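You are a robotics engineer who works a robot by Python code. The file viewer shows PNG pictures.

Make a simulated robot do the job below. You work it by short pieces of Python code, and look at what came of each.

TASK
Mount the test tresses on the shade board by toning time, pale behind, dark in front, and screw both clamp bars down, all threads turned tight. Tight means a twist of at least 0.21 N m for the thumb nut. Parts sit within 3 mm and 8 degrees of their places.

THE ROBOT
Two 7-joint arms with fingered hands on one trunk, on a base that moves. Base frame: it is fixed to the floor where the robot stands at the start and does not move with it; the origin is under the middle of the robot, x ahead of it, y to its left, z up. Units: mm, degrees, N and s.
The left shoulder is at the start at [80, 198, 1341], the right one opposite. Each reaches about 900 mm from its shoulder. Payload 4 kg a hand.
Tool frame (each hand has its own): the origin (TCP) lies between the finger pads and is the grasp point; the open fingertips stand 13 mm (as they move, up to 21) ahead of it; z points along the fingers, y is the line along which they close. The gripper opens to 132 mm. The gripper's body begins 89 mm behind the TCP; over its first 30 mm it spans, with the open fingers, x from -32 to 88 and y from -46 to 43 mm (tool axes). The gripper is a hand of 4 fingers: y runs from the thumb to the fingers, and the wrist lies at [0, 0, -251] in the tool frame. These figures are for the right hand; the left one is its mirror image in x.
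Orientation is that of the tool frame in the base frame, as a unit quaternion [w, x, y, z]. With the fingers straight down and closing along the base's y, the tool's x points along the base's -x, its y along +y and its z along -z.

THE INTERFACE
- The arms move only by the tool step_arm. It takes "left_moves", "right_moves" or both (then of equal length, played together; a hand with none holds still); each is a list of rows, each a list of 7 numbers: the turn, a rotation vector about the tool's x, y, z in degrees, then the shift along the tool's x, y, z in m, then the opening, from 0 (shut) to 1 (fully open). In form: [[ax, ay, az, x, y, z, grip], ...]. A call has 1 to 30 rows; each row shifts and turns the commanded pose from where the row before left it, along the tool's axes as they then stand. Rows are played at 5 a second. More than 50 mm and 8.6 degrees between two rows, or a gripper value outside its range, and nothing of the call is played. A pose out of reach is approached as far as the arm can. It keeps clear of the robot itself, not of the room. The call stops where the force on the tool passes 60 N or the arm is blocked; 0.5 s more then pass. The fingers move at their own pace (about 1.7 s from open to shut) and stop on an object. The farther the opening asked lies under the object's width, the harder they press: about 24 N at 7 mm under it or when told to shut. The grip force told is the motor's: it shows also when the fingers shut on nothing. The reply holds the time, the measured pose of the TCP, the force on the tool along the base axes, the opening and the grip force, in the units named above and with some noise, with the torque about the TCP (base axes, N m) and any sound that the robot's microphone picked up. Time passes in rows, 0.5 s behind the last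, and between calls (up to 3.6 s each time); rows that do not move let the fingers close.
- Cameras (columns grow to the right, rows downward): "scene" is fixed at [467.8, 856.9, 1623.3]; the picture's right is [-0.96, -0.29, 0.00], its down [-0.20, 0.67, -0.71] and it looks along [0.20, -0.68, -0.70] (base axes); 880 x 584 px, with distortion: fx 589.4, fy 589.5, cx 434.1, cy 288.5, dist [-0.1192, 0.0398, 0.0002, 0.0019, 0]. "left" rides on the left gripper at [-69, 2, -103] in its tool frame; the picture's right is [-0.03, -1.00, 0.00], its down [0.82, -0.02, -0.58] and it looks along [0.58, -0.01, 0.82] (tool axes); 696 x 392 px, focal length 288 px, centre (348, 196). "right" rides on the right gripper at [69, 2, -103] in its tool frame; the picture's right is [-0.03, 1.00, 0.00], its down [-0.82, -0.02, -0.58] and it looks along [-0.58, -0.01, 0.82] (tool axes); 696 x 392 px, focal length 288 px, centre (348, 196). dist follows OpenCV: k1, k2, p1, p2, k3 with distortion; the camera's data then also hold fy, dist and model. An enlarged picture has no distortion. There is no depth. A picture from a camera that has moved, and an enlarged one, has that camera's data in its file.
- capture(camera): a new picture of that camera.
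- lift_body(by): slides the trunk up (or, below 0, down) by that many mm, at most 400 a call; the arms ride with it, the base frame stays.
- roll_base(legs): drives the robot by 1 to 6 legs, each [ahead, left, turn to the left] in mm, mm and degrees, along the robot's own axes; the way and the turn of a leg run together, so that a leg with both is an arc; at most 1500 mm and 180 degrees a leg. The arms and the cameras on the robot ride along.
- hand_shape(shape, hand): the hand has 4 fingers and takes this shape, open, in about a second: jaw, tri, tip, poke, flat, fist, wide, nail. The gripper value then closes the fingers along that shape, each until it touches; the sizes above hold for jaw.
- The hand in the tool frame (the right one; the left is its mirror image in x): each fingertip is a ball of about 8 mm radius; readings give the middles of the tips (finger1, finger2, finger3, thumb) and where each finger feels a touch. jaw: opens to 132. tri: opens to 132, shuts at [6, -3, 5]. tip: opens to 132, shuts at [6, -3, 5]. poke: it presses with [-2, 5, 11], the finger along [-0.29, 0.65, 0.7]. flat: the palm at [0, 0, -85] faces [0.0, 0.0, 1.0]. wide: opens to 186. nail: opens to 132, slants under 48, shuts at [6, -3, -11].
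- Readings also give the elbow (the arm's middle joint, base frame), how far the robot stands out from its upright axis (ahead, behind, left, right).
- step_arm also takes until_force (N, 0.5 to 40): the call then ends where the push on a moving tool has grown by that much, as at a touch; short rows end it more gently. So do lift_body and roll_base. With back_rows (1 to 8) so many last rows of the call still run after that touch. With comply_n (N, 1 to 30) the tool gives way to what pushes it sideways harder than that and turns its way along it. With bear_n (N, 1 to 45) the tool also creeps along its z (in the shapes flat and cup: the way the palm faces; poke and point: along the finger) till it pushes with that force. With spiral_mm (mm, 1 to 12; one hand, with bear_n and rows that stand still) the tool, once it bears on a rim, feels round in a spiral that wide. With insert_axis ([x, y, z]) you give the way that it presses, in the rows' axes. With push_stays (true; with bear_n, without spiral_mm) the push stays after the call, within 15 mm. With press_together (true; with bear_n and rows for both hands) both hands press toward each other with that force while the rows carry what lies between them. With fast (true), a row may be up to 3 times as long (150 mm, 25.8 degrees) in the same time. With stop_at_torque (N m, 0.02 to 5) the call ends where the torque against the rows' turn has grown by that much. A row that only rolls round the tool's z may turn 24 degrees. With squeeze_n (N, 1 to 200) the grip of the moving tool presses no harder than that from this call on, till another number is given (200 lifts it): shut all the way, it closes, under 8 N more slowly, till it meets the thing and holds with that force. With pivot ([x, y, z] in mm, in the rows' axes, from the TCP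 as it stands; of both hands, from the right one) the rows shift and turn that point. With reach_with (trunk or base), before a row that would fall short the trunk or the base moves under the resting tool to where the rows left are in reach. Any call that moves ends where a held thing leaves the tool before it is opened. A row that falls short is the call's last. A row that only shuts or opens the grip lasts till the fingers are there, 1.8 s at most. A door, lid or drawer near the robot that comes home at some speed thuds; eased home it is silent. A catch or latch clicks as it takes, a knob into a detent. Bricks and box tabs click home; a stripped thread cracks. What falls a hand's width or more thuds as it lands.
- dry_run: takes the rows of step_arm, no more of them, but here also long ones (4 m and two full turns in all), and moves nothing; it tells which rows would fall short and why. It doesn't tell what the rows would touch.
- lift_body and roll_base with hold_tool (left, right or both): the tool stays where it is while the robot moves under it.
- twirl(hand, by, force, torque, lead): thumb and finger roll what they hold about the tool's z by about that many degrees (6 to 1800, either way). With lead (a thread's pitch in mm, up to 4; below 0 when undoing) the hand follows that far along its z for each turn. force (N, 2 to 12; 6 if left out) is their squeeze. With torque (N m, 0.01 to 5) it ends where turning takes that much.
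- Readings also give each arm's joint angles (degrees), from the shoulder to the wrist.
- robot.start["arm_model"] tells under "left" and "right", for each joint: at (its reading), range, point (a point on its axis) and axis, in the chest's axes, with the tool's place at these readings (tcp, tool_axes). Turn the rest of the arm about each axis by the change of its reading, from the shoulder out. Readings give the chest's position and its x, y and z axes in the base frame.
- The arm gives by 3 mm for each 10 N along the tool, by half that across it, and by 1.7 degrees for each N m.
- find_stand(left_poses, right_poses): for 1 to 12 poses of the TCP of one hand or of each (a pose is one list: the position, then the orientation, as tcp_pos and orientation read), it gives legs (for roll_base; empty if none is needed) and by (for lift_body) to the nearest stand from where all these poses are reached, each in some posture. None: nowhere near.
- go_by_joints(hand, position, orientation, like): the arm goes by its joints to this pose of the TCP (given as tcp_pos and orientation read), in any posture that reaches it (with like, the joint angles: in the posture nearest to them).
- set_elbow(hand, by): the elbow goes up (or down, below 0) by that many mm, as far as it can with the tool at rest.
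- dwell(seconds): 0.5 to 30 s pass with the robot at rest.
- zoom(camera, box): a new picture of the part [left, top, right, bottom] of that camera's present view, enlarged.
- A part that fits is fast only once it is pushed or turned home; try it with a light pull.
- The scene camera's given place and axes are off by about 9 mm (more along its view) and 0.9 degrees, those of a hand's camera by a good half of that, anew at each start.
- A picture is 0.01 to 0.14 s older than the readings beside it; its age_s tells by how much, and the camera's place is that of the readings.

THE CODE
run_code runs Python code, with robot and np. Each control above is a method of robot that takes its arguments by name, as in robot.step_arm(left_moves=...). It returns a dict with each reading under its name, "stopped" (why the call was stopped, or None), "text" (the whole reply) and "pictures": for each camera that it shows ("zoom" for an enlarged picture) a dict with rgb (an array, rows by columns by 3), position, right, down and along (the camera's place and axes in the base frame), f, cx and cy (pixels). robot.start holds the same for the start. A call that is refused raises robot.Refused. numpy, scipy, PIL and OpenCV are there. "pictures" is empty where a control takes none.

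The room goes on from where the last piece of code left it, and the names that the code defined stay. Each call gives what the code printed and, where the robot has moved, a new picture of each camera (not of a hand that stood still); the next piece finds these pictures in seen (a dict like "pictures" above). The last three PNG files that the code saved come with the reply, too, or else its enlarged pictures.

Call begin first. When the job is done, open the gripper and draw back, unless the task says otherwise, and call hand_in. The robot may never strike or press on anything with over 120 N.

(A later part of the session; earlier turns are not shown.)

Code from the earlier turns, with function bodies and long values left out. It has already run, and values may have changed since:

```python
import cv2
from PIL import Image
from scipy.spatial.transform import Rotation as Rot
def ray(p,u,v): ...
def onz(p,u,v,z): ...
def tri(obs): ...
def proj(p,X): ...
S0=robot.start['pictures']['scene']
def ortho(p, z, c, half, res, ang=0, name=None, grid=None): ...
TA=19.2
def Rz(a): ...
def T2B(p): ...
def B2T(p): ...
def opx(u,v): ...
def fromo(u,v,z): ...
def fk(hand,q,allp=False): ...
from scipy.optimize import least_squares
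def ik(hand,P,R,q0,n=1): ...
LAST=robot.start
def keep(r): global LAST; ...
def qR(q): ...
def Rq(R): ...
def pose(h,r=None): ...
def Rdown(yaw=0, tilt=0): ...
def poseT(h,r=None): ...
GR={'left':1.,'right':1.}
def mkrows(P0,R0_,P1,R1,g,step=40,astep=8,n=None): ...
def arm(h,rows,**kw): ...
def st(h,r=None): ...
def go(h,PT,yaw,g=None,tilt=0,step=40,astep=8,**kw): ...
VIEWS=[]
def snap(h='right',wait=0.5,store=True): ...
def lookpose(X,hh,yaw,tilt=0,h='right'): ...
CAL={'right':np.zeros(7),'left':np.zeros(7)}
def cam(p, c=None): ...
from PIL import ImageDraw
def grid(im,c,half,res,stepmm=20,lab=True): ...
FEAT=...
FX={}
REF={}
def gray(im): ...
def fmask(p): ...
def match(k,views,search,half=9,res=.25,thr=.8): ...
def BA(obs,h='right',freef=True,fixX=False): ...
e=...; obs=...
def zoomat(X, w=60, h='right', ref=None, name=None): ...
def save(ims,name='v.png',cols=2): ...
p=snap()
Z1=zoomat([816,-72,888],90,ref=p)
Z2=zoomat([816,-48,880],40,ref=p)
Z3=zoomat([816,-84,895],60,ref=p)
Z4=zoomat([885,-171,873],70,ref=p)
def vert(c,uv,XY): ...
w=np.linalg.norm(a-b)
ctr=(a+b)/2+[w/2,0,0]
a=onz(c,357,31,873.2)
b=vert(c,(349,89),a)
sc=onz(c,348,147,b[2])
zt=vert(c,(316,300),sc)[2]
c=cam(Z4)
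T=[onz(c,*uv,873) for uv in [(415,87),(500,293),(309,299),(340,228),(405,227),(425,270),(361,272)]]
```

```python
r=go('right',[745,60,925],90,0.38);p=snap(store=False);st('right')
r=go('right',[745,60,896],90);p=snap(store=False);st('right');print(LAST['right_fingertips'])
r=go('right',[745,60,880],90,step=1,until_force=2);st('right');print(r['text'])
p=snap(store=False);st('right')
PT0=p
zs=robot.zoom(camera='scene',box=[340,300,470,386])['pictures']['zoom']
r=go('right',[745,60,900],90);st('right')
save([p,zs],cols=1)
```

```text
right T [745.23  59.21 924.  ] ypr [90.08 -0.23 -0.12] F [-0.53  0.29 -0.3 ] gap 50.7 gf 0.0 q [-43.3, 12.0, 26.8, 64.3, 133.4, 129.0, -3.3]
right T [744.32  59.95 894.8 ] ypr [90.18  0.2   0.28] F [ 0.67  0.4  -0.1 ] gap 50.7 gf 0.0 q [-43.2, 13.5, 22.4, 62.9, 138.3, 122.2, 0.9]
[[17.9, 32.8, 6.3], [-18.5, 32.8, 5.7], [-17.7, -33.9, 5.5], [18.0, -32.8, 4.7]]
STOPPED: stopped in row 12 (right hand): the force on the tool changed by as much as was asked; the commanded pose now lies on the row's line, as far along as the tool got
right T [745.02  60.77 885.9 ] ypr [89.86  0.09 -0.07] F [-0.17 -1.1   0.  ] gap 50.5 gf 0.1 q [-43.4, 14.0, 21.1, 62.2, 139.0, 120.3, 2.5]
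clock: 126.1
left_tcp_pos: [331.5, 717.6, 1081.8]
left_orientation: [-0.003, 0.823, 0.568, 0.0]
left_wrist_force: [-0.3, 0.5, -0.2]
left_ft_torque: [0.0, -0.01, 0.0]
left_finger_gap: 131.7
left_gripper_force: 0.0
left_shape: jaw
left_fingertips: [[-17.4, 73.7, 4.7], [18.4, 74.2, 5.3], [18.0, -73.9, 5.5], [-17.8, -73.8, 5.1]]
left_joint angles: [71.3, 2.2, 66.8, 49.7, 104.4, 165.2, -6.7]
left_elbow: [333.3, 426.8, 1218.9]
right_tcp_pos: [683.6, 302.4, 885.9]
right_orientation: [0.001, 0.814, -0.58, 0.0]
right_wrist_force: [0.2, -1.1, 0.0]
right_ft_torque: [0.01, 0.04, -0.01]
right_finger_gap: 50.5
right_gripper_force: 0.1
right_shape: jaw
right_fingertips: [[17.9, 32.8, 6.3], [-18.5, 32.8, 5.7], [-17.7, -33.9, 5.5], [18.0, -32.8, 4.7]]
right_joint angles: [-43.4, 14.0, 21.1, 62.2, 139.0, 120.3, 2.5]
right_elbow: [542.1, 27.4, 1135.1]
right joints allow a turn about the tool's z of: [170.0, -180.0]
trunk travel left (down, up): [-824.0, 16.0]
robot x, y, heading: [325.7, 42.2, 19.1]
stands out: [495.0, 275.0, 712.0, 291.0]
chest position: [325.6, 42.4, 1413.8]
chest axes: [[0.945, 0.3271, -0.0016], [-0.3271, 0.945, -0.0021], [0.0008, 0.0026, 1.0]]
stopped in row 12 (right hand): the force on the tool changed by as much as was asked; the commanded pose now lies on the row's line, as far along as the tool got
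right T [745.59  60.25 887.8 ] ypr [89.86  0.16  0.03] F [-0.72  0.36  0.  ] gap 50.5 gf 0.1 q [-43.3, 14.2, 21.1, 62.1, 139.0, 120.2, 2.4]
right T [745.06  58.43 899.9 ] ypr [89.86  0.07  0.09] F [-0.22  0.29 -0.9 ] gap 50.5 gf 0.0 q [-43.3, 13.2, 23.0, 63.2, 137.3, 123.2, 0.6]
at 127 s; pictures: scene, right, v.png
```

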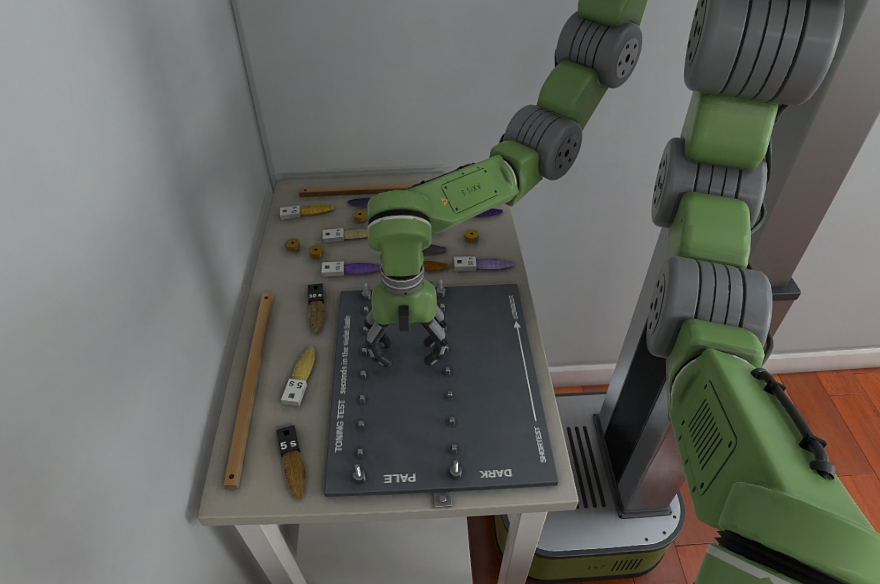

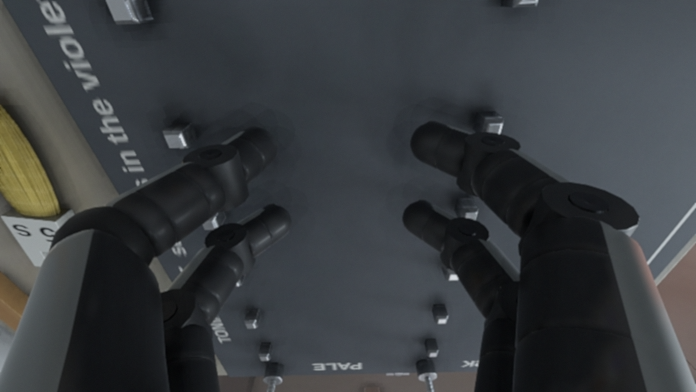

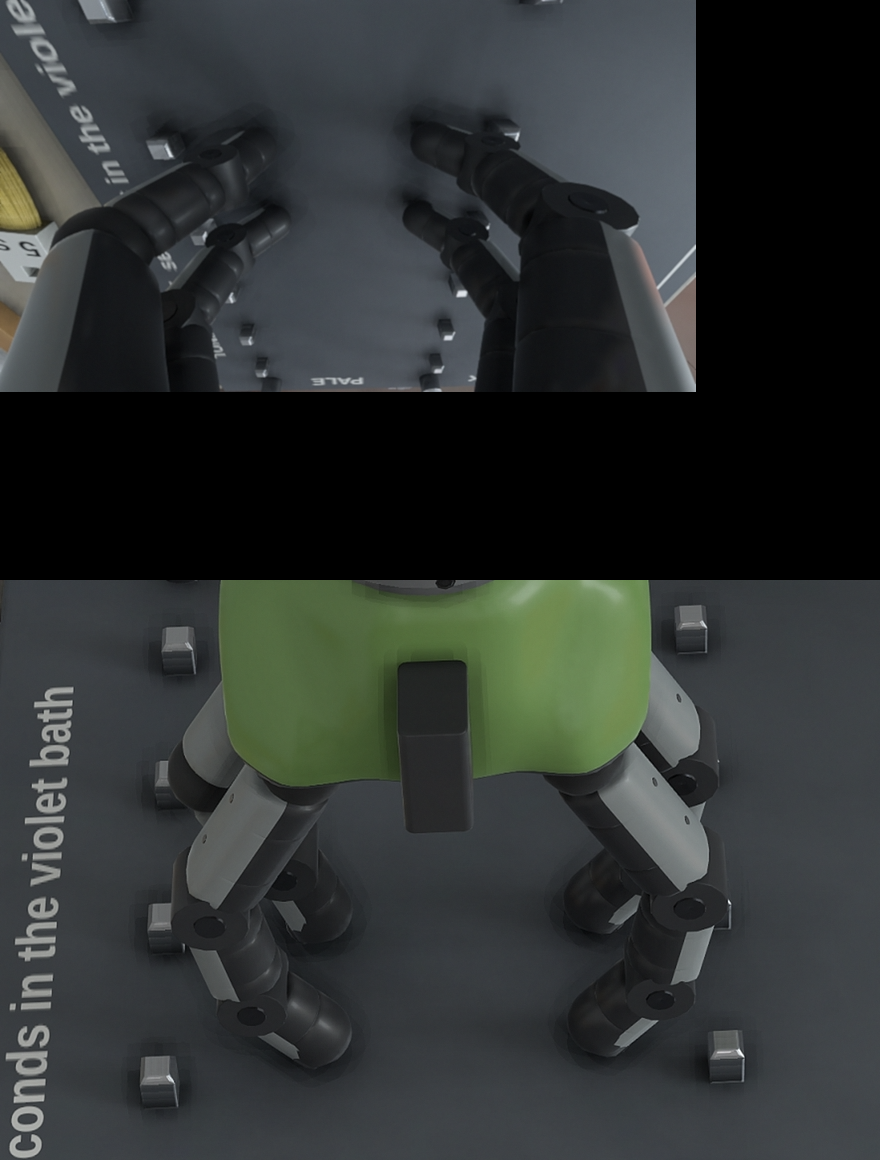

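```python
def toolT(p):
    return B2T(p['P']),Rz(-TA)@p['R']
def camtool(p):
    c=cam(p);P,R=toolT(p)
    return dict(position=R.T@(c['position']-P),right=R.T@c['right'],down=R.T@c['down'],along=R.T@c['along'],f=c['f'],cx=c['cx'],cy=c['cy'],rgb=c['rgb'])
r=go('right',[790,40,930],0);p=snap(store=False)
ct=camtool(p);print({k:v for k,v in ct.items() if k!='rgb'})
def onx(c,u,v,x):
    o,d=ray(c,u,v);return o+d*(x-o[0])/d[0]
print([onx(ct,*uv,27) for uv in [(208,155),(489,141),(589,205)]],[onx(ct,*uv,-9) for uv in [(225,233),(466,229),(175,310)]])
z=dict(robot.zoom(camera='right',box=[200,95,490,258])['pictures']['zoom'],h='right',P=p['P'],R=p['R'])
cz=camtool(z);I=Image.fromarray(z['rgb']);d=ImageDraw.Draw(I)
for t in LAST['right_fingertips']:
    t=np.array(t);v=t-cz['position'];v/=np.linalg.norm(v);a=np.cross(v,[0,1,0]);a/=np.linalg.norm(a);b=np.cross(v,a)
    pts=[tuple(proj(cz,t+8*(np.cos(w)*a+np.sin(w)*b))) for w in np.linspace(0,2*np.pi,40)];d.line(pts,fill=(255,0,0))
I.resize((1392,784)).save('v.png')
n0=len(VIEWS)
for i in range(8):
    p=snap();P,e=poseT('right');o=sum([match(k,[len(VIEWS)-1],3) for k in ('bath','violet','the','D10','P5')],[])
    print(P,cam(p)['position'],np.mean([onz(cam(p),*uv,FX[k][2])-FX[k] for k,j,uv,_ in o],0),len(o))
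del VIEWS[n0+1:]
print('corner',tri([(cam(VIEWS[10]),175,283),(cam(VIEWS[8]),430,381)]))
# wall corner line seen from scene and from view 10
for c,uvs in [(cam(dict(S0,h='left')),[(232,0),(272,180)]),(cam(VIEWS[10]),[(172,287),(150,338)])]:
    for uv in uvs:
        if c['f']>500: o,dd=ray(S0,*uv);o=B2T(o);dd=B2T(dd)
        else: o,dd=ray(c,*uv)
        print(o,[ (o+dd*(x-o[0])/dd[0]) for x in (1025,1040,1055)])
```

```text
{'position': array([ 63.33,   4.57, -95.45]), 'right': array([-0.03,  1.  , -0.01]), 'down': array([-0.82, -0.03, -0.58]), 'along': array([-0.58, -0.01,  0.82]), 'f': np.float64(287.82565440902124), 'cx': 348.0, 'cy': 196.0}
[array([ 27.  , -35.75, -22.05]), array([ 27.  ,  44.64, -18.67]), array([ 27.  ,  52.07, -49.66])] [array([ -9.  , -43.43, -14.97]), array([ -9.  ,  46.16, -16.4 ]), array([ -9.  , -46.73, -46.98])]
[789.08  41.61 929.  ] [ 724.87   46.69 1023.84] [-0.12  0.51  0.  ] 3
[789.08  41.61 929.1 ] [ 724.87   46.69 1023.84] [-0.12  0.53  0.  ] 3
[789.08  41.61 929.1 ] [ 724.87   46.69 1023.84] [-0.14  0.52  0.  ] 3
[789.08  41.61 929.1 ] [ 724.87   46.69 1023.84] [-0.15  0.51  0.  ] 3
[789.08  41.61 929.1 ] [ 724.87   46.69 1023.84] [-0.14  0.52  0.  ] 3
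[789.08  41.61 929.  ] [ 724.87   46.69 1023.84] [-0.13  0.53  0.  ] 3
[789.08  41.61 929.1 ] [ 724.87   46.69 1023.84] [-0.14  0.52  0.  ] 3
[789.08  41.61 929.1 ] [ 724.87   46.69 1023.84] [-0.13  0.51  0.  ] 3
corner (array([1045.13, -486.43,  863.06]), [1.14, 1.14])
[ 723.59  655.39 1623.3 ] [array([1025.  , -399.42, 1298.53]), array([1040.  , -451.91, 1282.37]), array([1055.  , -504.41, 1266.21])]
[ 723.59  655.39 1623.3 ] [array([1025.  , -414.91,  915.81]), array([1040.  , -468.17,  880.6 ]), array([1055.  , -521.44,  845.4 ])]
[ 571.88 -184.67 1024.67] [array([1025.  , -476.69,  877.35]), array([1040.  , -486.35,  872.47]), array([1055.  , -496.02,  867.59])]
[ 571.88 -184.67 1024.67] [array([1025.  , -483.92,  951.2 ]), array([1040.  , -493.83,  948.77]), array([1055.  , -503.74,  946.34])]
at 135 s; pictures: scene, right, v.png
```

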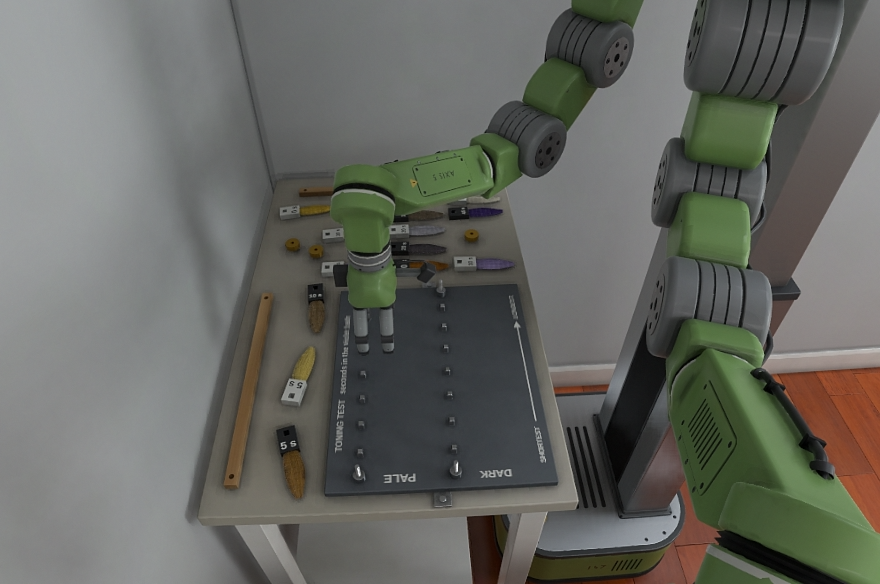

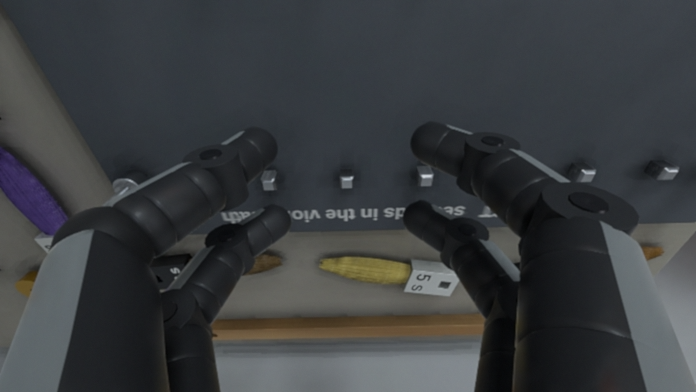

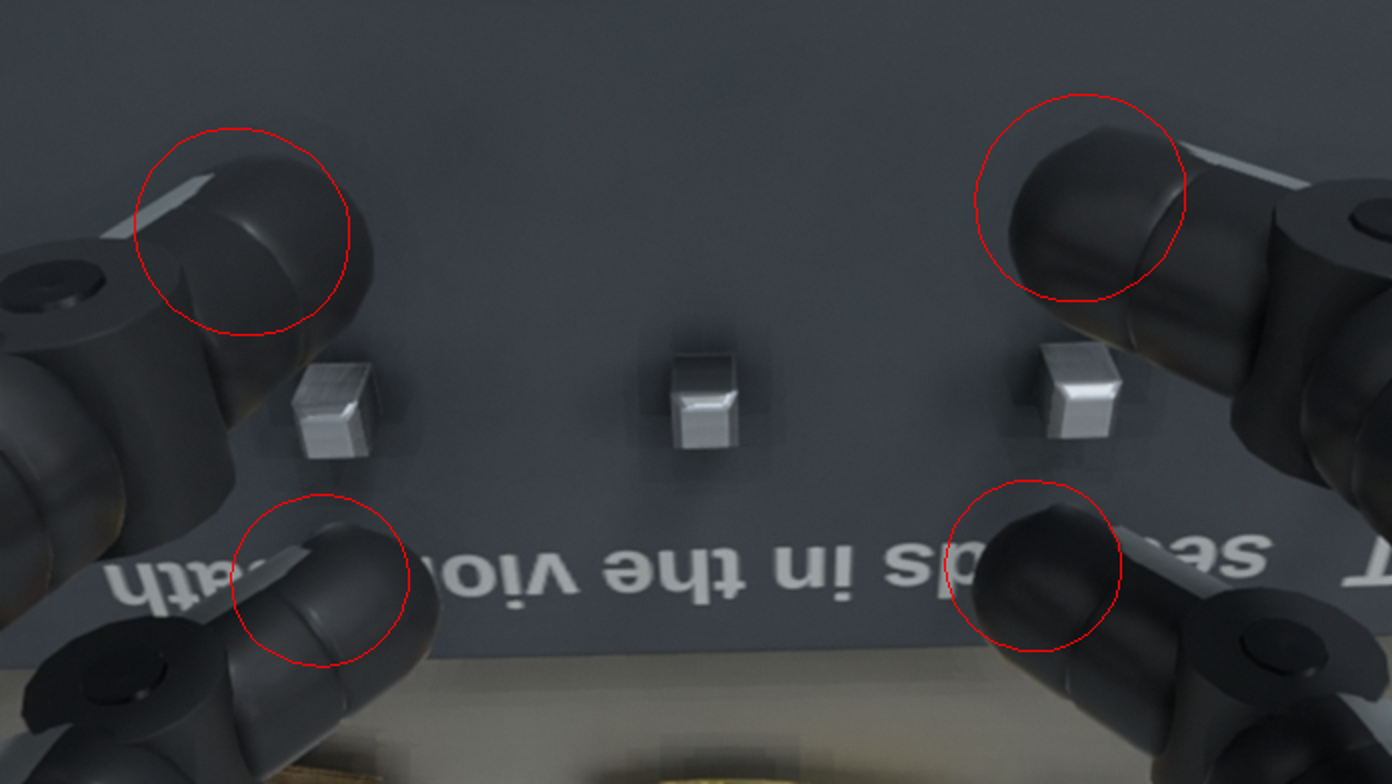

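```python
for j,p in enumerate(VIEWS):
    Rn=np.array([p['right'],p['down'],p['along']]).T
    Rm=p['R'].T@Rn
    if j==0: Rm0=Rm
    print(j,p['R'].T@(np.array(p['position'])-p['P']),np.degrees(Rot.from_matrix(Rm@Rm0.T).as_rotvec()))
print(np.round(Rm0,4))
```

```text
0 [  68.49    2.63 -103.  ] [ 0. -0. -0.]
1 [  68.09    2.06 -102.62] [-0.02  0.02  0.13]
2 [  68.1    -0.15 -102.25] [ 0.14  0.03 -0.1 ]
3 [  69.67   -0.35 -103.67] [0.12 0.18 0.07]
4 [  69.66    0.76 -104.32] [0.09 0.22 0.08]
5 [  68.06    1.09 -102.8 ] [ 0.06  0.13 -0.04]
6 [  67.98    2.5  -104.62] [0.13 0.16 0.02]
7 [  69.48    5.28 -104.8 ] [0.14 0.18 0.16]
8 [  69.12    2.28 -104.29] [-0.04  0.2   0.08]
9 [  68.79    2.19 -102.67] [0.13 0.1  0.19]
10 [  68.21    3.18 -102.59] [ 0.08  0.08 -0.01]
11 [  67.2     2.82 -104.34] [0.06 0.12 0.19]
12 [  69.12    2.77 -103.17] [ 0.21 -0.07  0.22]
13 [  69.09    3.3  -104.48] [0.04 0.08 0.11]
14 [  67.85    1.73 -103.76] [0.14 0.14 0.13]
15 [  66.35    1.95 -103.78] [0.01 0.32 0.1 ]
16 [  67.      2.42 -103.35] [0.1  0.14 0.09]
17 [  66.7     0.55 -102.77] [0.02 0.09 0.12]
18 [  67.38    1.92 -103.6 ] [0.11 0.11 0.04]
19 [  67.15    3.37 -103.24] [-0.07  0.07  0.17]
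[[-0.02 -0.81 -0.58]
 [ 1.   -0.02 -0.01]
 [-0.   -0.58  0.81]]
at 135 s; pictures: none, as the robot has not moved
```

```python
Rms=Rot.from_matrix([p['R'].T@np.array([p['right'],p['down'],p['along']]).T for p in VIEWS]).mean().as_matrix()
print(np.round(Rms,4))
import copy
V0=VIEWS;CAL0=copy.deepcopy(CAL);FX0=copy.deepcopy(FX)
obs=[o for o in obs if o[0]!='DARK']
for wp,wr in [(0,0),(.3,0),(.5,0),(1,0),(0,1),(0,.5),(1,1)]:
    VIEWS=[]
    for p in V0:
        q=dict(p);Rn=np.array([p['right'],p['down'],p['along']]).T;Rr=p['R']@Rms
        Rn=(1-wr)*Rn+wr*Rr;q['right'],q['down'],q['along']=Rn.T
        q['position']=(1-wp)*np.array(p['position'])+wp*(p['P']+p['R']@[69,2,-103]);VIEWS.append(q)
    print(wp,wr,end=' ');e=BA(obs)
VIEWS=V0;CAL=CAL0;FX=FX0
```

```text
[[-0.03 -0.82 -0.58]
 [ 1.   -0.02 -0.01]
 [ 0.   -0.58  0.82]]
0 0 n 149 rms 0.55758878488338 med 0.3387147323736315 cal [ 1.29 -1.42  8.55  0.06  0.03  0.31 -0.2 ]
0.3 0 n 149 rms 0.4732824775129426 med 0.29176736218096266 cal [ 0.84 -1.7   8.84  0.09  0.11  0.26 -0.16]
0.5 0 n 149 rms 0.5011218889080976 med 0.28697517655550087 cal [ 0.49 -1.82  9.09  0.13  0.17  0.24 -0.15]
1 0 n 149 rms 0.7800606530583686 med 0.43441692358112505 cal [-0.21 -2.14  9.97  0.2   0.29  0.18 -0.16]
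0 1 n 149 rms 0.7630773114346044 med 0.4028207227449059 cal [ 1.4  -1.76  9.42  0.08 -0.02  0.47 -0.35]
0 0.5 n 149 rms 0.6271723995088584 med 0.3632303191213424 cal [ 1.33 -1.59  8.99  0.07  0.01  0.39 -0.27]
1 1 n 149 rms 0.6974954494075116 med 0.39857416661952527 cal [ 0.02 -2.89 10.53  0.16  0.23  0.31 -0.11]
at 135 s; pictures: none, as the robot has not moved
```

```python
from scipy.ndimage import map_coordinates
from scipy.optimize import minimize
MOUNT={'right':dict(t=np.array([65.3,2.4,-94.5]),Rn=Rms,w=np.array([0.09,0.11,0.26]),f=-0.16,tn=np.array([69,2,-103.]))}
def handpose(p):
    m=MOUNT[p['h']];Rn=np.array([p['right'],p['down'],p['along']]).T;U,_,Vt=np.linalg.svd(Rn);Rn=U@Vt
    R=Rn@m['Rn'].T
    P=np.array(p['position'])-R@m['tn']
    if 'P' in p: P=.65*P+.35*p['P']
    return B2T(P),Rz(-TA)@R
def cam2(p):
    m=MOUNT[p['h']];P,R=handpose(p);Rc=R@m['Rn']@Rot.from_rotvec(np.radians(m['w'])).as_matrix()
    return dict(position=P+R@m['t'],right=Rc[:,0],down=Rc[:,1],along=Rc[:,2],f=p['f']*(1+m['f']/100),cx=p['cx'],cy=p['cy'],rgb=p['rgb'],P=P,R=R)
def grads(c,sig):
    key='G%.2f'%sig
    if key not in c:
        L=np.log(c['rgb'].astype(np.float32)+12);L=cv2.GaussianBlur(L,(0,0),sig)
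        c[key]=(cv2.Sobel(L,cv2.CV_32F,1,0)/8*sig,cv2.Sobel(L,cv2.CV_32F,0,1)/8*sig)
    return c[key]
def escore(c,segs,sig,g0=.04,ds=1.0):
    A=segs[:,0];B=segs[:,1];n=np.maximum(2,np.round(np.linalg.norm(B-A,axis=1)/ds).astype(int))
    idx=np.repeat(np.arange(len(A)),n);t=np.concatenate([(np.arange(k)+.5)/k for k in n])
    uv=proj(c,A[idx]+(B-A)[idx]*t[:,None]);d=(proj(c,B)-proj(c,A));d/=np.linalg.norm(d,axis=1)[:,None]+1e-9;d=d[idx]
    gx,gy=grads(c,sig);u=uv[:,0].astype(np.float32)[None]-.5;v=uv[:,1].astype(np.float32)[None]-.5
    a=cv2.remap(gx,u,v,cv2.INTER_LINEAR)[0];b=cv2.remap(gy,u,v,cv2.INTER_LINEAR)[0]
    g=np.linalg.norm(-a*d[:,1:2]+b*d[:,0:1],axis=1)/1.73
    return float(np.mean(g/(g+g0)))
def rect(x0,x1,y0,y1,z):
    p=[(x0,y0,z),(x1,y0,z),(x1,y1,z),(x0,y1,z)];return [(p[i],p[(i+1)%4]) for i in range(4)]
def boxsegs(x0,x1,y0,y1,z0,z1,o,skip=()):
    s=rect(x0,x1,y0,y1,z1);b=rect(x0,x1,y0,y1,z0)
    vis=[o[1]<y0,o[0]>x1,o[1]>y1,o[0]<x0]
    for i in range(4):
        if vis[i] and i not in skip: s.append(b[i])
        if vis[i] or vis[i-1]: s.append((b[i][0],s[i][0]))
    return s
TW,TL,TH,HO=28.,41.,12.,10.   # tag frame: origin hole centre on the top face, -x towards the hair
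def tagsegs(o): return boxsegs(HO-TL,HO,-TW/2,TW/2,-TH,0,o,skip=(3,))+rect(-4.5,4.5,-4.5,4.5,0)*2
def pegsegs(o): return boxsegs(-4,4,-4,4,0,9.3,o)+rect(-2.65,2.65,-2.65,2.65,10.8)
def place(fn,c,x):
    # x = X,Y,Z,yaw[,pitch,roll]
    R=Rz(x[3]) if len(x)==4 else Rot.from_euler('ZYX',x[3:6],degrees=True).as_matrix()
    return np.array(fn(R.T@(c['position']-x[:3])),float)@R.T+x[:3]
def pxmm(c,X): return c['f']/((np.array(X[:3])-c['position'])@c['along'])
def fit(cs,fn,x0,free=(0,1,3),rng=3,arng=4):
    cs=cs if isinstance(cs,list) else [cs];x=np.array(x0,float);free=list(free)
    def sc(x,smm): return np.mean([escore(c,place(fn,c,x),max(.7,round(smm*pxmm(c,x0),1))) for c in cs])
    if rng:
        g=np.arange(-rng,rng+.01,.75);best=(-1,x)
        for da in (np.arange(-arng,arng+.1,2) if 3 in free else [0]):
            for a in g:
                for b in g:
                    y=x.copy();y[0]+=a;y[1]+=b;y[3]+=da;s=sc(y,.45)
                    if s>best[0]:best=(s,y)
        x=best[1]
    for smm in (.35,.18):
        def f(v):
            y=x.copy();y[free]=v;return -sc(y,smm)
        v0=x[free];sim=np.vstack([v0,v0+np.diag([.5 if i<3 else 1. for i in free])])
        s=minimize(f,v0,method='Nelder-Mead',options=dict(initial_simplex=sim,xatol=.02,fatol=1e-4));x[free]=s.x
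    return x,-s.fun
def draw(c,items,scale=1):
    I=Image.fromarray(c['rgb']);I=I.resize((I.width*scale,I.height*scale),Image.BICUBIC);d=ImageDraw.Draw(I,'RGBA')
    for fn,x in items:
        for a,b in place(fn,c,np.array(x,float)): d.line([tuple(proj(c,a)*scale),tuple(proj(c,b)*scale)],fill=(255,40,40,170))
    return np.array(I)
PEGOBS={};ims=[]
for row,X in (('P',817.5),('D',683)):
    for i in range(7):
        Y=237-47.6*i
        if i in (0,2,4,6):
            r=go('right',[X-5,Y-42,935],90);p=snap(store=False)
        else: continue
        z=zoomat([X,Y,880],75,ref=p);c=cam2(z)
        x,s=fit(c,pegsegs,[X,Y,873,0],free=(0,1),rng=7.5);PEGOBS[row,i]=x;print(row,i,x,round(s,2),c['P'],LAST['right_joint angles'])
        ims.append(draw(c,[(pegsegs,x)]))
save(ims)
```

```text
P 0 [815.93 225.97 873.     0.  ] 0.69 [812.92 180.65 933.14] [-47.1, 67.8, -7.3, 14.3, 154.2, 88.7, 30.8]
P 2 [816.74 133.38 873.     0.  ] 0.67 [811.91  97.66 936.51] [-41.6, 33.2, 14.3, 49.6, 139.2, 119.8, 0.6]
P 4 [817.17  41.61 873.     0.  ] 0.68 [812.91   5.94 935.84] [-33.5, 17.6, 23.3, 63.5, 132.1, 131.4, -14.6]
P 6 [816.96 -50.34 873.     0.  ] 0.7 [813.44 -89.73 934.12] [-23.1, 6.0, 30.4, 71.0, 128.4, 136.8, -28.6]
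D 0 [684.33 231.12 873.     0.  ] 0.38 [677.14 196.91 936.4 ] [-59.1, 30.8, 13.8, 55.2, 136.8, 123.7, 15.4]
D 2 [685.21 133.17 873.     0.  ] 0.64 [679.05  99.67 935.31] [-52.7, 9.7, 26.1, 71.8, 128.1, 137.2, 0.8]
D 4 [683.96  41.73 873.     0.  ] 0.67 [675.66   3.3  934.78] [-44.2, -7.6, 34.8, 83.8, 123.3, 143.7, -12.6]
D 6 [685.31 -50.81 873.     0.  ] 0.68 [680.78 -89.56 934.99] [-32.2, -20.3, 40.4, 91.6, 122.0, 145.4, -26.0]
at 150 s; pictures: scene, right, v.png
```

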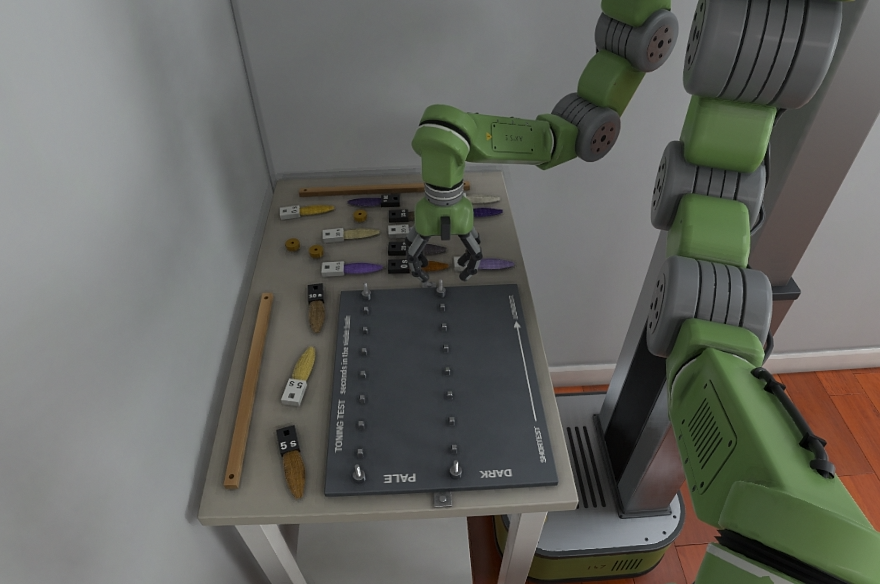

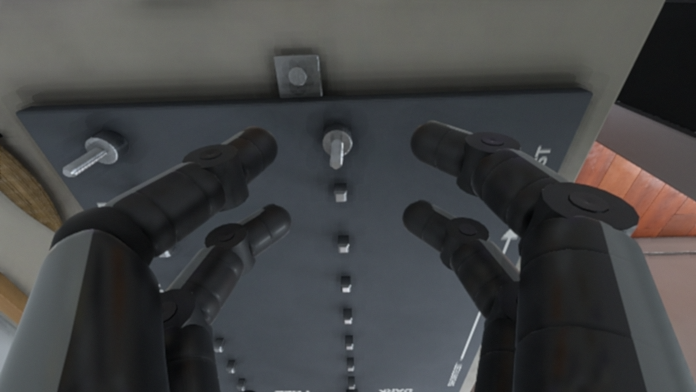

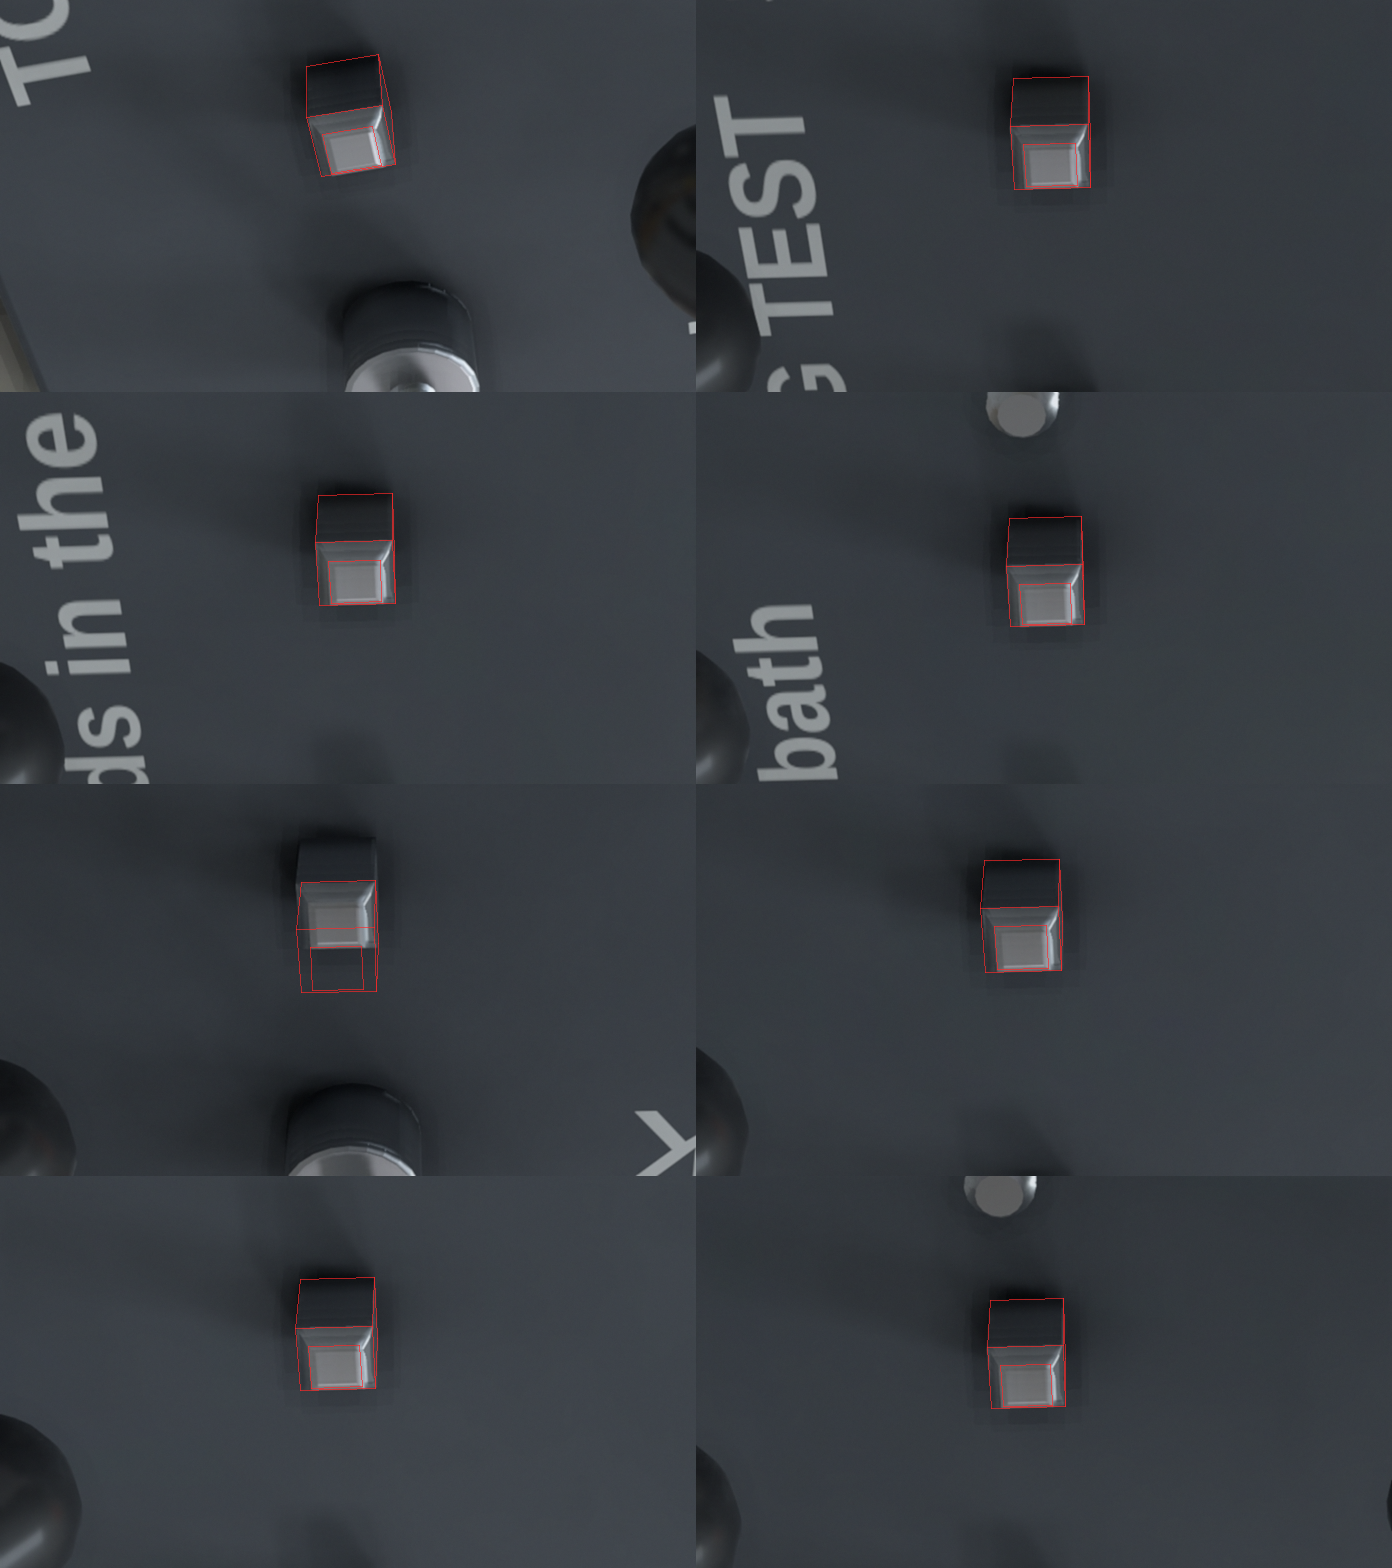

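```python
def PEG(row,i): return np.array([(817.0 if row=='P' else 685.0)-0.002*(225.4-46*i-40),225.4-46*i,873.])
for uv in [(513,514),(533,514),(546,512),(236,527),(262,526),(277,526)]: print(uv,B2T(onz(S0,*uv,835)),B2T(onz(S0,*uv,780)))
pl=seen['left']
print([B2T(onz(pl,*uv,0)) for uv in [(197,18),(201,37)]])
r=keep(robot.lift_body(by=-30))
r=go('right',[720,-130,960],90)
r=go('right',[759,-195,935],90);p=snap(store=False);st('right')
TAGS={}
z=zoomat([758,-171.5,870],110,ref=p);c=cam2(z)
x,s=fit(c,tagsegs,[770,-171.5,873,0]);print(x,s)
x2,s=fit(c,tagsegs,x,free=(0,1,2,3),rng=0);print(x2,s)
z2=zoomat([755,-223,870],110,ref=p);c2=cam2(z2);x3,s=fit(c2,tagsegs,[771,-223,873,0]);print(x3,s)
save([draw(c,[(tagsegs,x)],2),draw(c2,[(tagsegs,x3)],2)],cols=1)
```

```text
(513, 514) [598.23 304.6  835.  ] [589.48 280.12 780.  ]
(533, 514) [570.32 306.18 835.  ] [559.63 281.81 780.  ]
(546, 512) [551.65 304.32 835.  ] [539.66 279.82 780.  ]
(236, 527) [983.35 310.52 835.  ] [1001.47  286.46  780.  ]
(262, 526) [946.93 309.61 835.  ] [962.51 285.48 780.  ]
(277, 526) [925.88 309.98 835.  ] [940.   285.88 780.  ]
[array([959.36, 248.83,   0.  ]), array([998.44, 292.5 ,   0.  ])]
right T [ 757.84 -194.66  936.  ] ypr [90.08 -0.32 -0.05] F [-0.63  0.01 -0.7 ] gap 50.5 gf 0.0 q [-11.6, -17.6, 48.9, 80.1, 122.5, 144.6, -46.0]
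[ 770.58 -173.59  873.     -0.51] 0.5645706350031058
[ 770.43 -171.68  869.83   -0.9 ] 0.6658295343572925
[ 770.82 -224.81  873.     -2.39] 0.5807071714004484
at 154 s; pictures: scene, right, left, v.png
```

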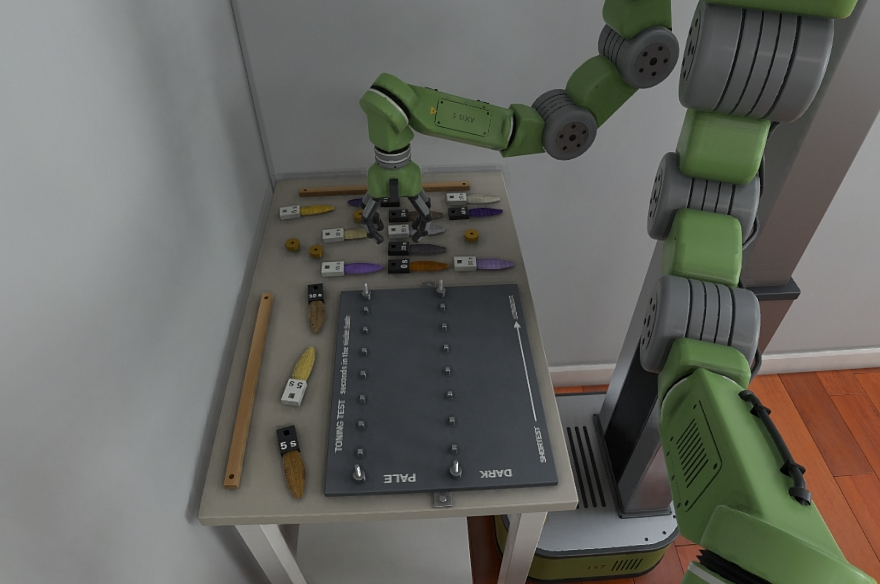

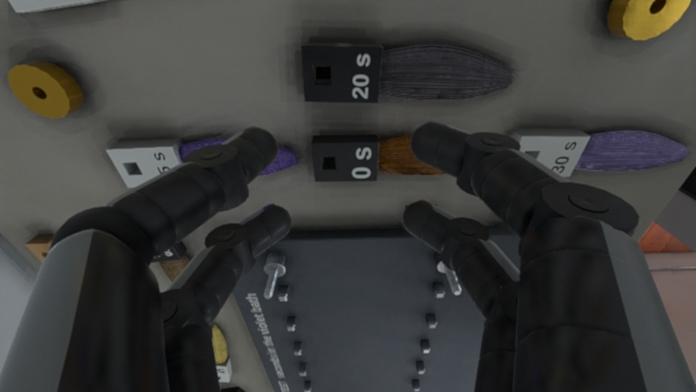

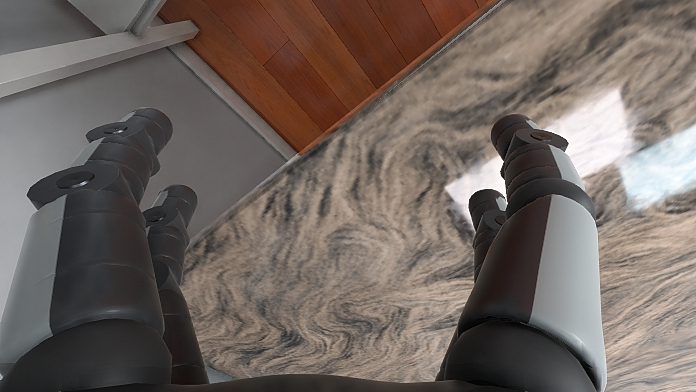

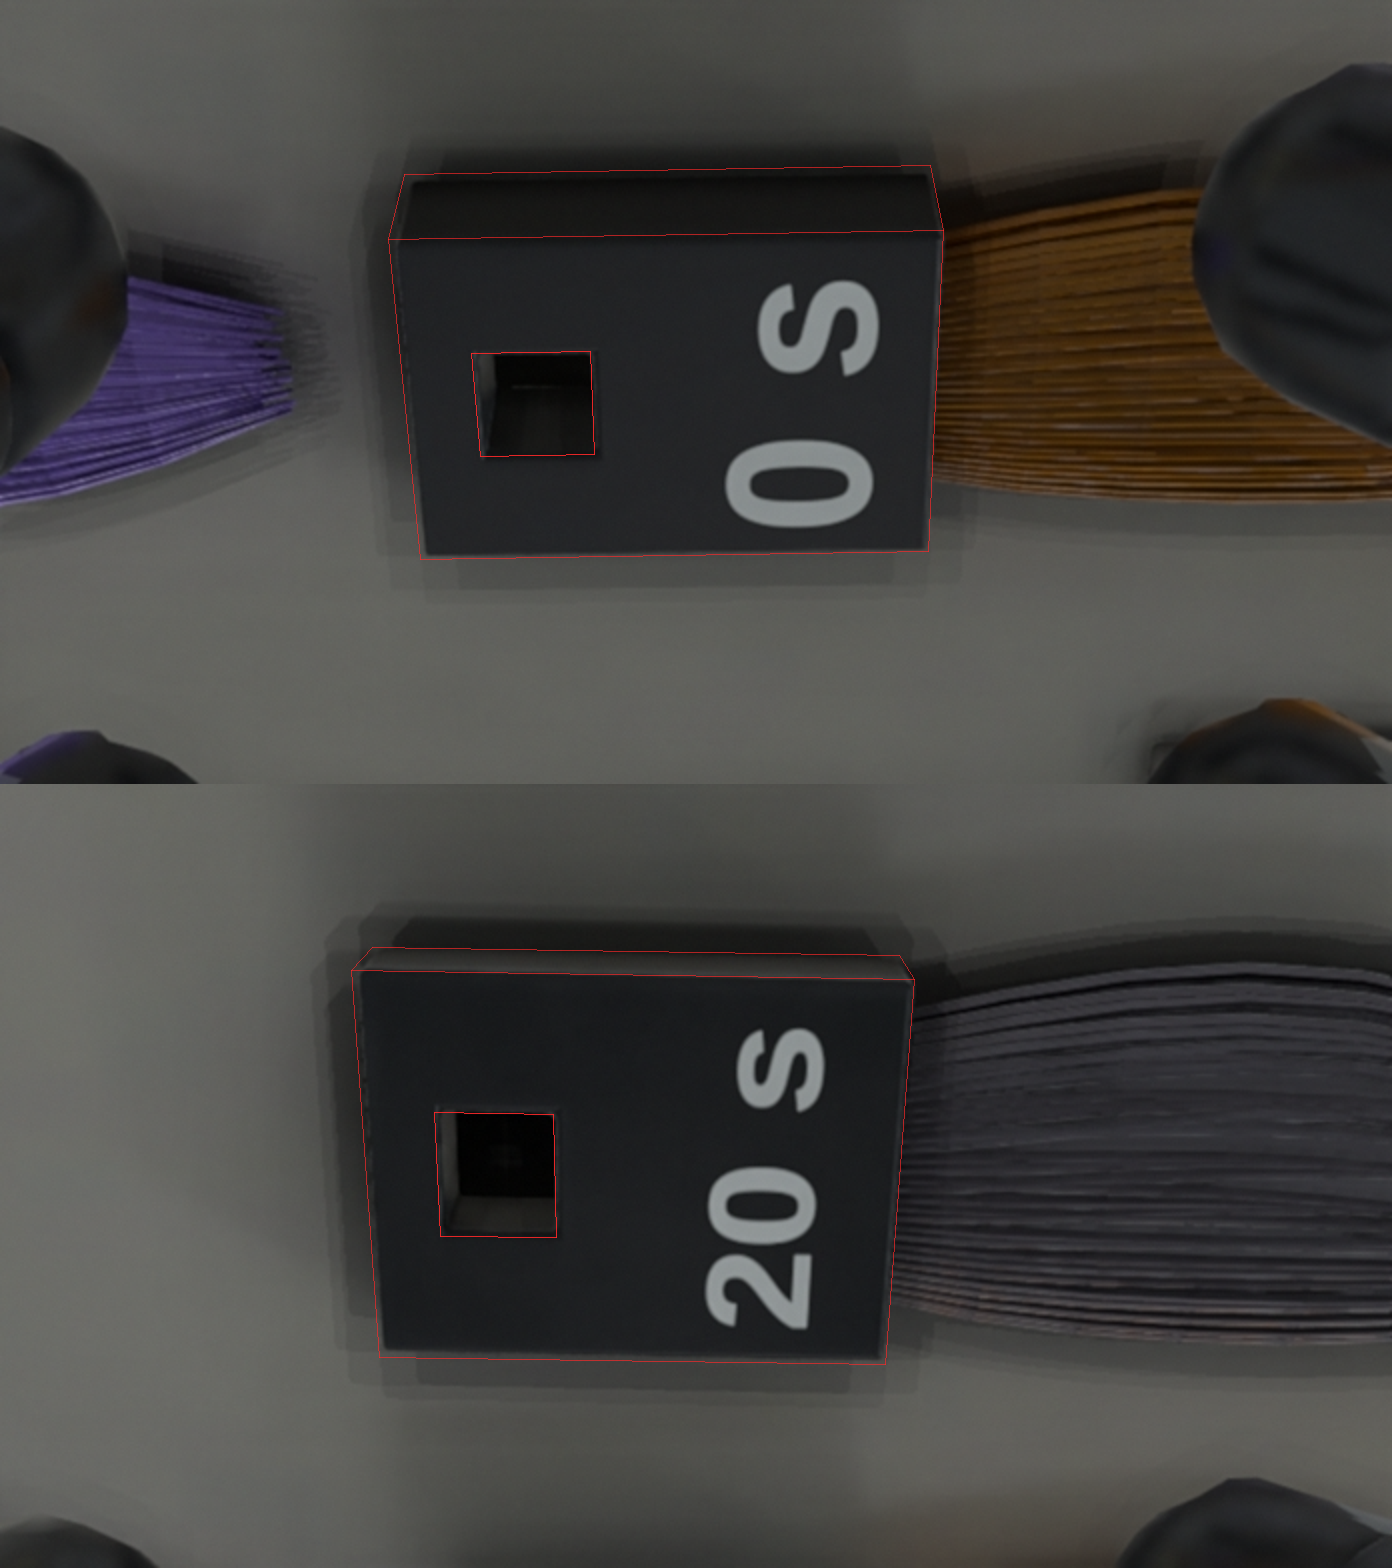

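```python
def ff(v):
    global TW,TL,HO
    TW,TL,HO=v[:3]
    return -escore(c,place(tagsegs,c,np.array([v[3],v[4],873,v[5]])),1.2)-escore(c2,place(tagsegs,c2,np.array([v[6],v[7],873,v[8]])),1.2)
s=minimize(ff,[27.3,40,9.7,x[0],x[1],x[3],x3[0],x3[1],x3[3]],method='Powell');print(s.x,s.fun)
TW,TL,HO=27.5,40.,9.7
def RT(yaw,tilt=0): return Rz(-TA)@Rdown(yaw,tilt)
def rel(h,P0,R0_,P1,R1,g=None,step=40,n=None,tail=0,**kw):
    g=GR[h] if g is None else g
    rows=mkrows(np.array(P0,float),R0_,np.array(P1,float),R1,g,step,8,n)+[[0,0,0,0,0,0,g]]*tail
    return arm(h,rows,**kw)
def shift(d,h='right',g=None,step=40,n=None,tail=0,**kw):
    P,R=pose(h);R=Rz(-TA)@R
    return rel(h,np.zeros(3),R,np.array(d,float),R,g,step,n,tail,**kw)
def grip(g,h='right',n=1,**kw): return arm(h,[[0,0,0,0,0,0,g]]*n,**kw)
def look(X,w=110,h='right'):
    p=snap(h,store=False);return cam2(zoomat(X,w,h,ref=p))
def tagctr(x): return x[:3]+Rz(x[3])@[HO-TL/2,0,0]
def align_tag(x0,dyaw=90,zh=895,h='right',tol=.6,it=4,rng=3):
    x=np.array(x0,float)
    for i in range(it):
        c=look(tagctr(x),90,h);x,s=fit(c,tagsegs,x,rng=rng if i==0 else 1.5,arng=4 if i==0 else 0)
        P=tagctr(x);P[2]=zh;R=RT(x[3]+dyaw);e=P-c['P'];ea=np.degrees(Rot.from_matrix(R@c['R'].T).as_rotvec())
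        print('  tag',x,round(s,2),'err',e,ea)
        if (np.abs(e[:2]).max()<tol and abs(e[2])<2 and np.abs(ea).max()<.7) or i==it-1: break
        rel(h,c['P'],c['R'],P,R,step=15)
    return x,c
x=x3.copy();P=tagctr(x)
r=go('right',[P[0],P[1],915],90+x[3],g=.37)
x,c=align_tag(x);st('right')
save([draw(c,[(tagsegs,x)],2)])
```

```text
[  27.23   40.32    9.39  770.57 -173.43   -0.89  770.85 -225.11   -2.82] -1.3894029695673815
  tag [ 773.29 -221.87  873.     -2.29] 0.29 err [  2.16   3.24 -22.64] [-0.12 -0.11  0.26]
  tag [ 773.6  -221.15  873.     -1.14] 0.3 err [-1.03 -0.8  -0.12] [-0.12 -0.08  0.89]
  tag [ 775.19 -223.02  873.      0.38] 0.31 err [ 1.72 -1.    1.6 ] [0.05 0.41 1.6 ]
  tag [ 774.56 -222.1   873.      4.41] 0.31 err [-0.89 -1.5  -0.43] [ 0.15 -0.01  4.19]
right T [ 764.37 -222.13  894.7 ] ypr [90.18  0.19 -0.13] F [ 0.06 -0.13  0.7 ] gap 48.9 gf 0.0 q [-7.0, -14.3, 41.0, 81.3, 127.3, 138.4, -46.1]
at 158 s; pictures: scene, right, v.png
```

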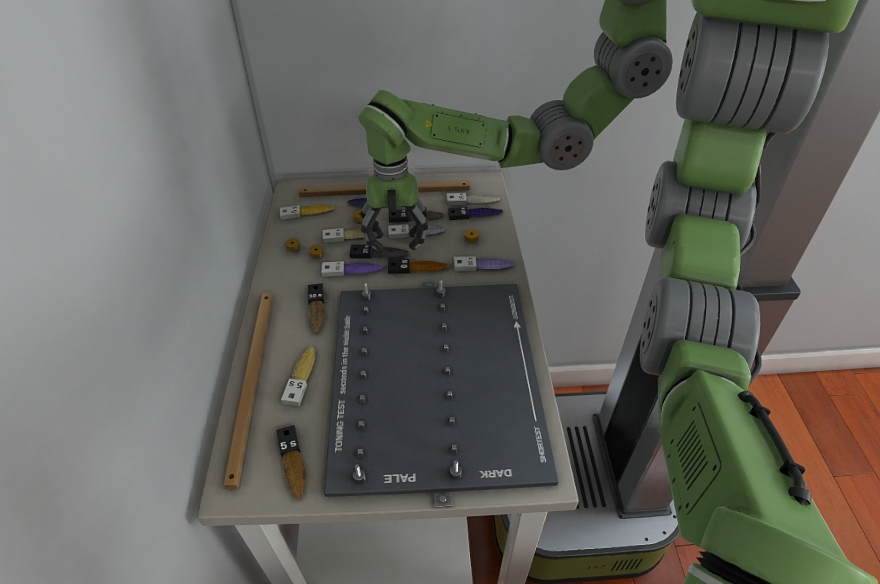

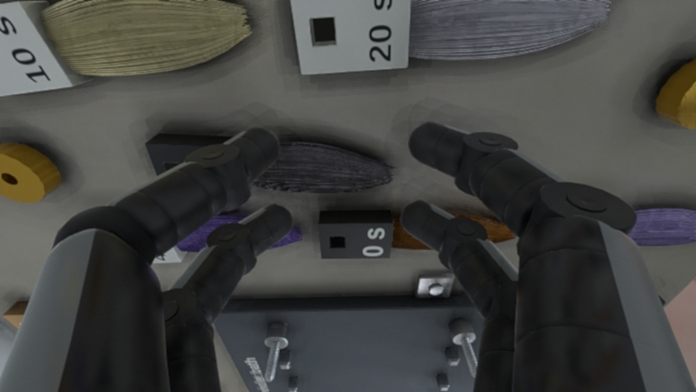

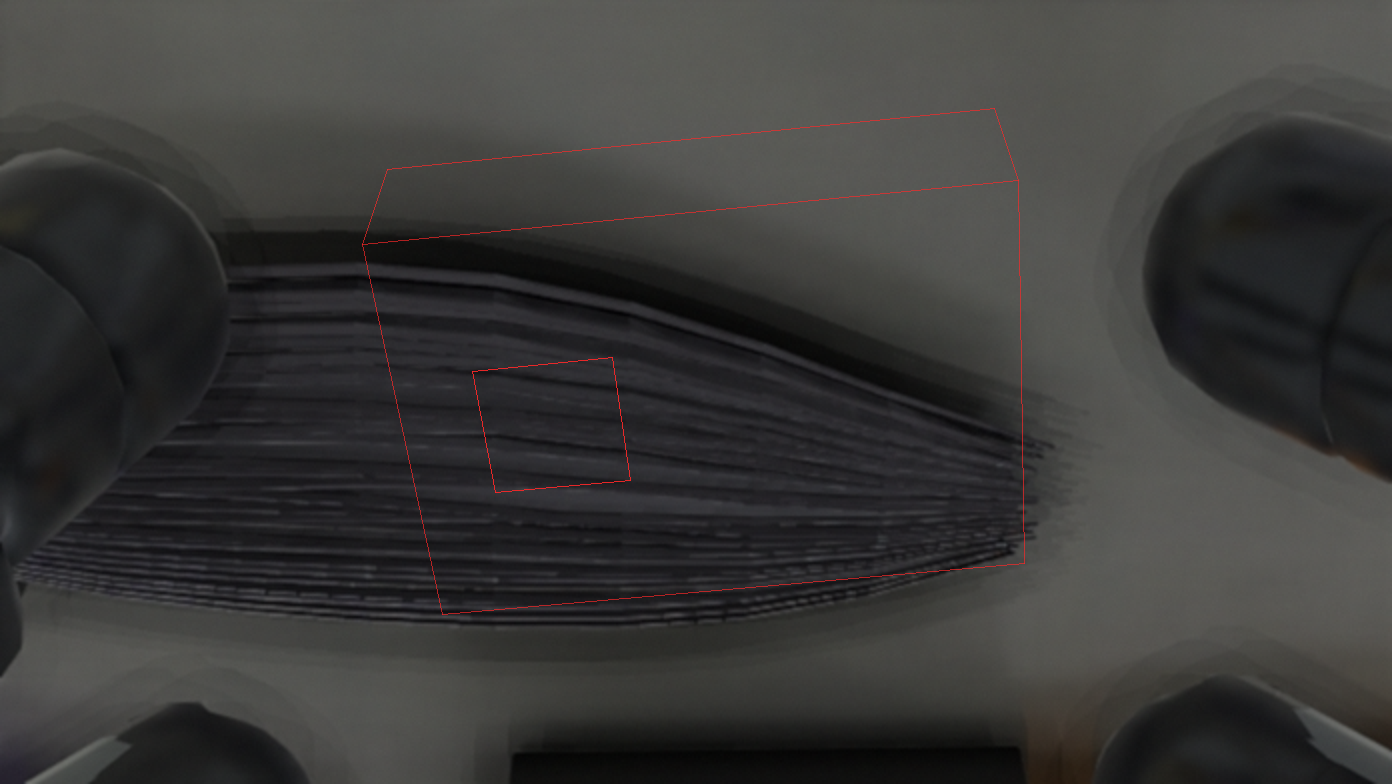

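```python
r=shift([0,0,50])
r=go('right',[800,-260,985],90,g=1.0);p=snap(store=False);c=cam2(p)
cc=(810,-240);hf=(220,200)
a=grid(ortho(c,873,cc,hf,.5),cc,hf,.5)
r=go('right',[700,-260,1000],0);p=snap(store=False);c=cam2(p)
b=grid(ortho(c,873,cc,hf,.5),cc,hf,.5)
save([a,b])
```

```text
at 164 s; pictures: scene, right, v.png
```

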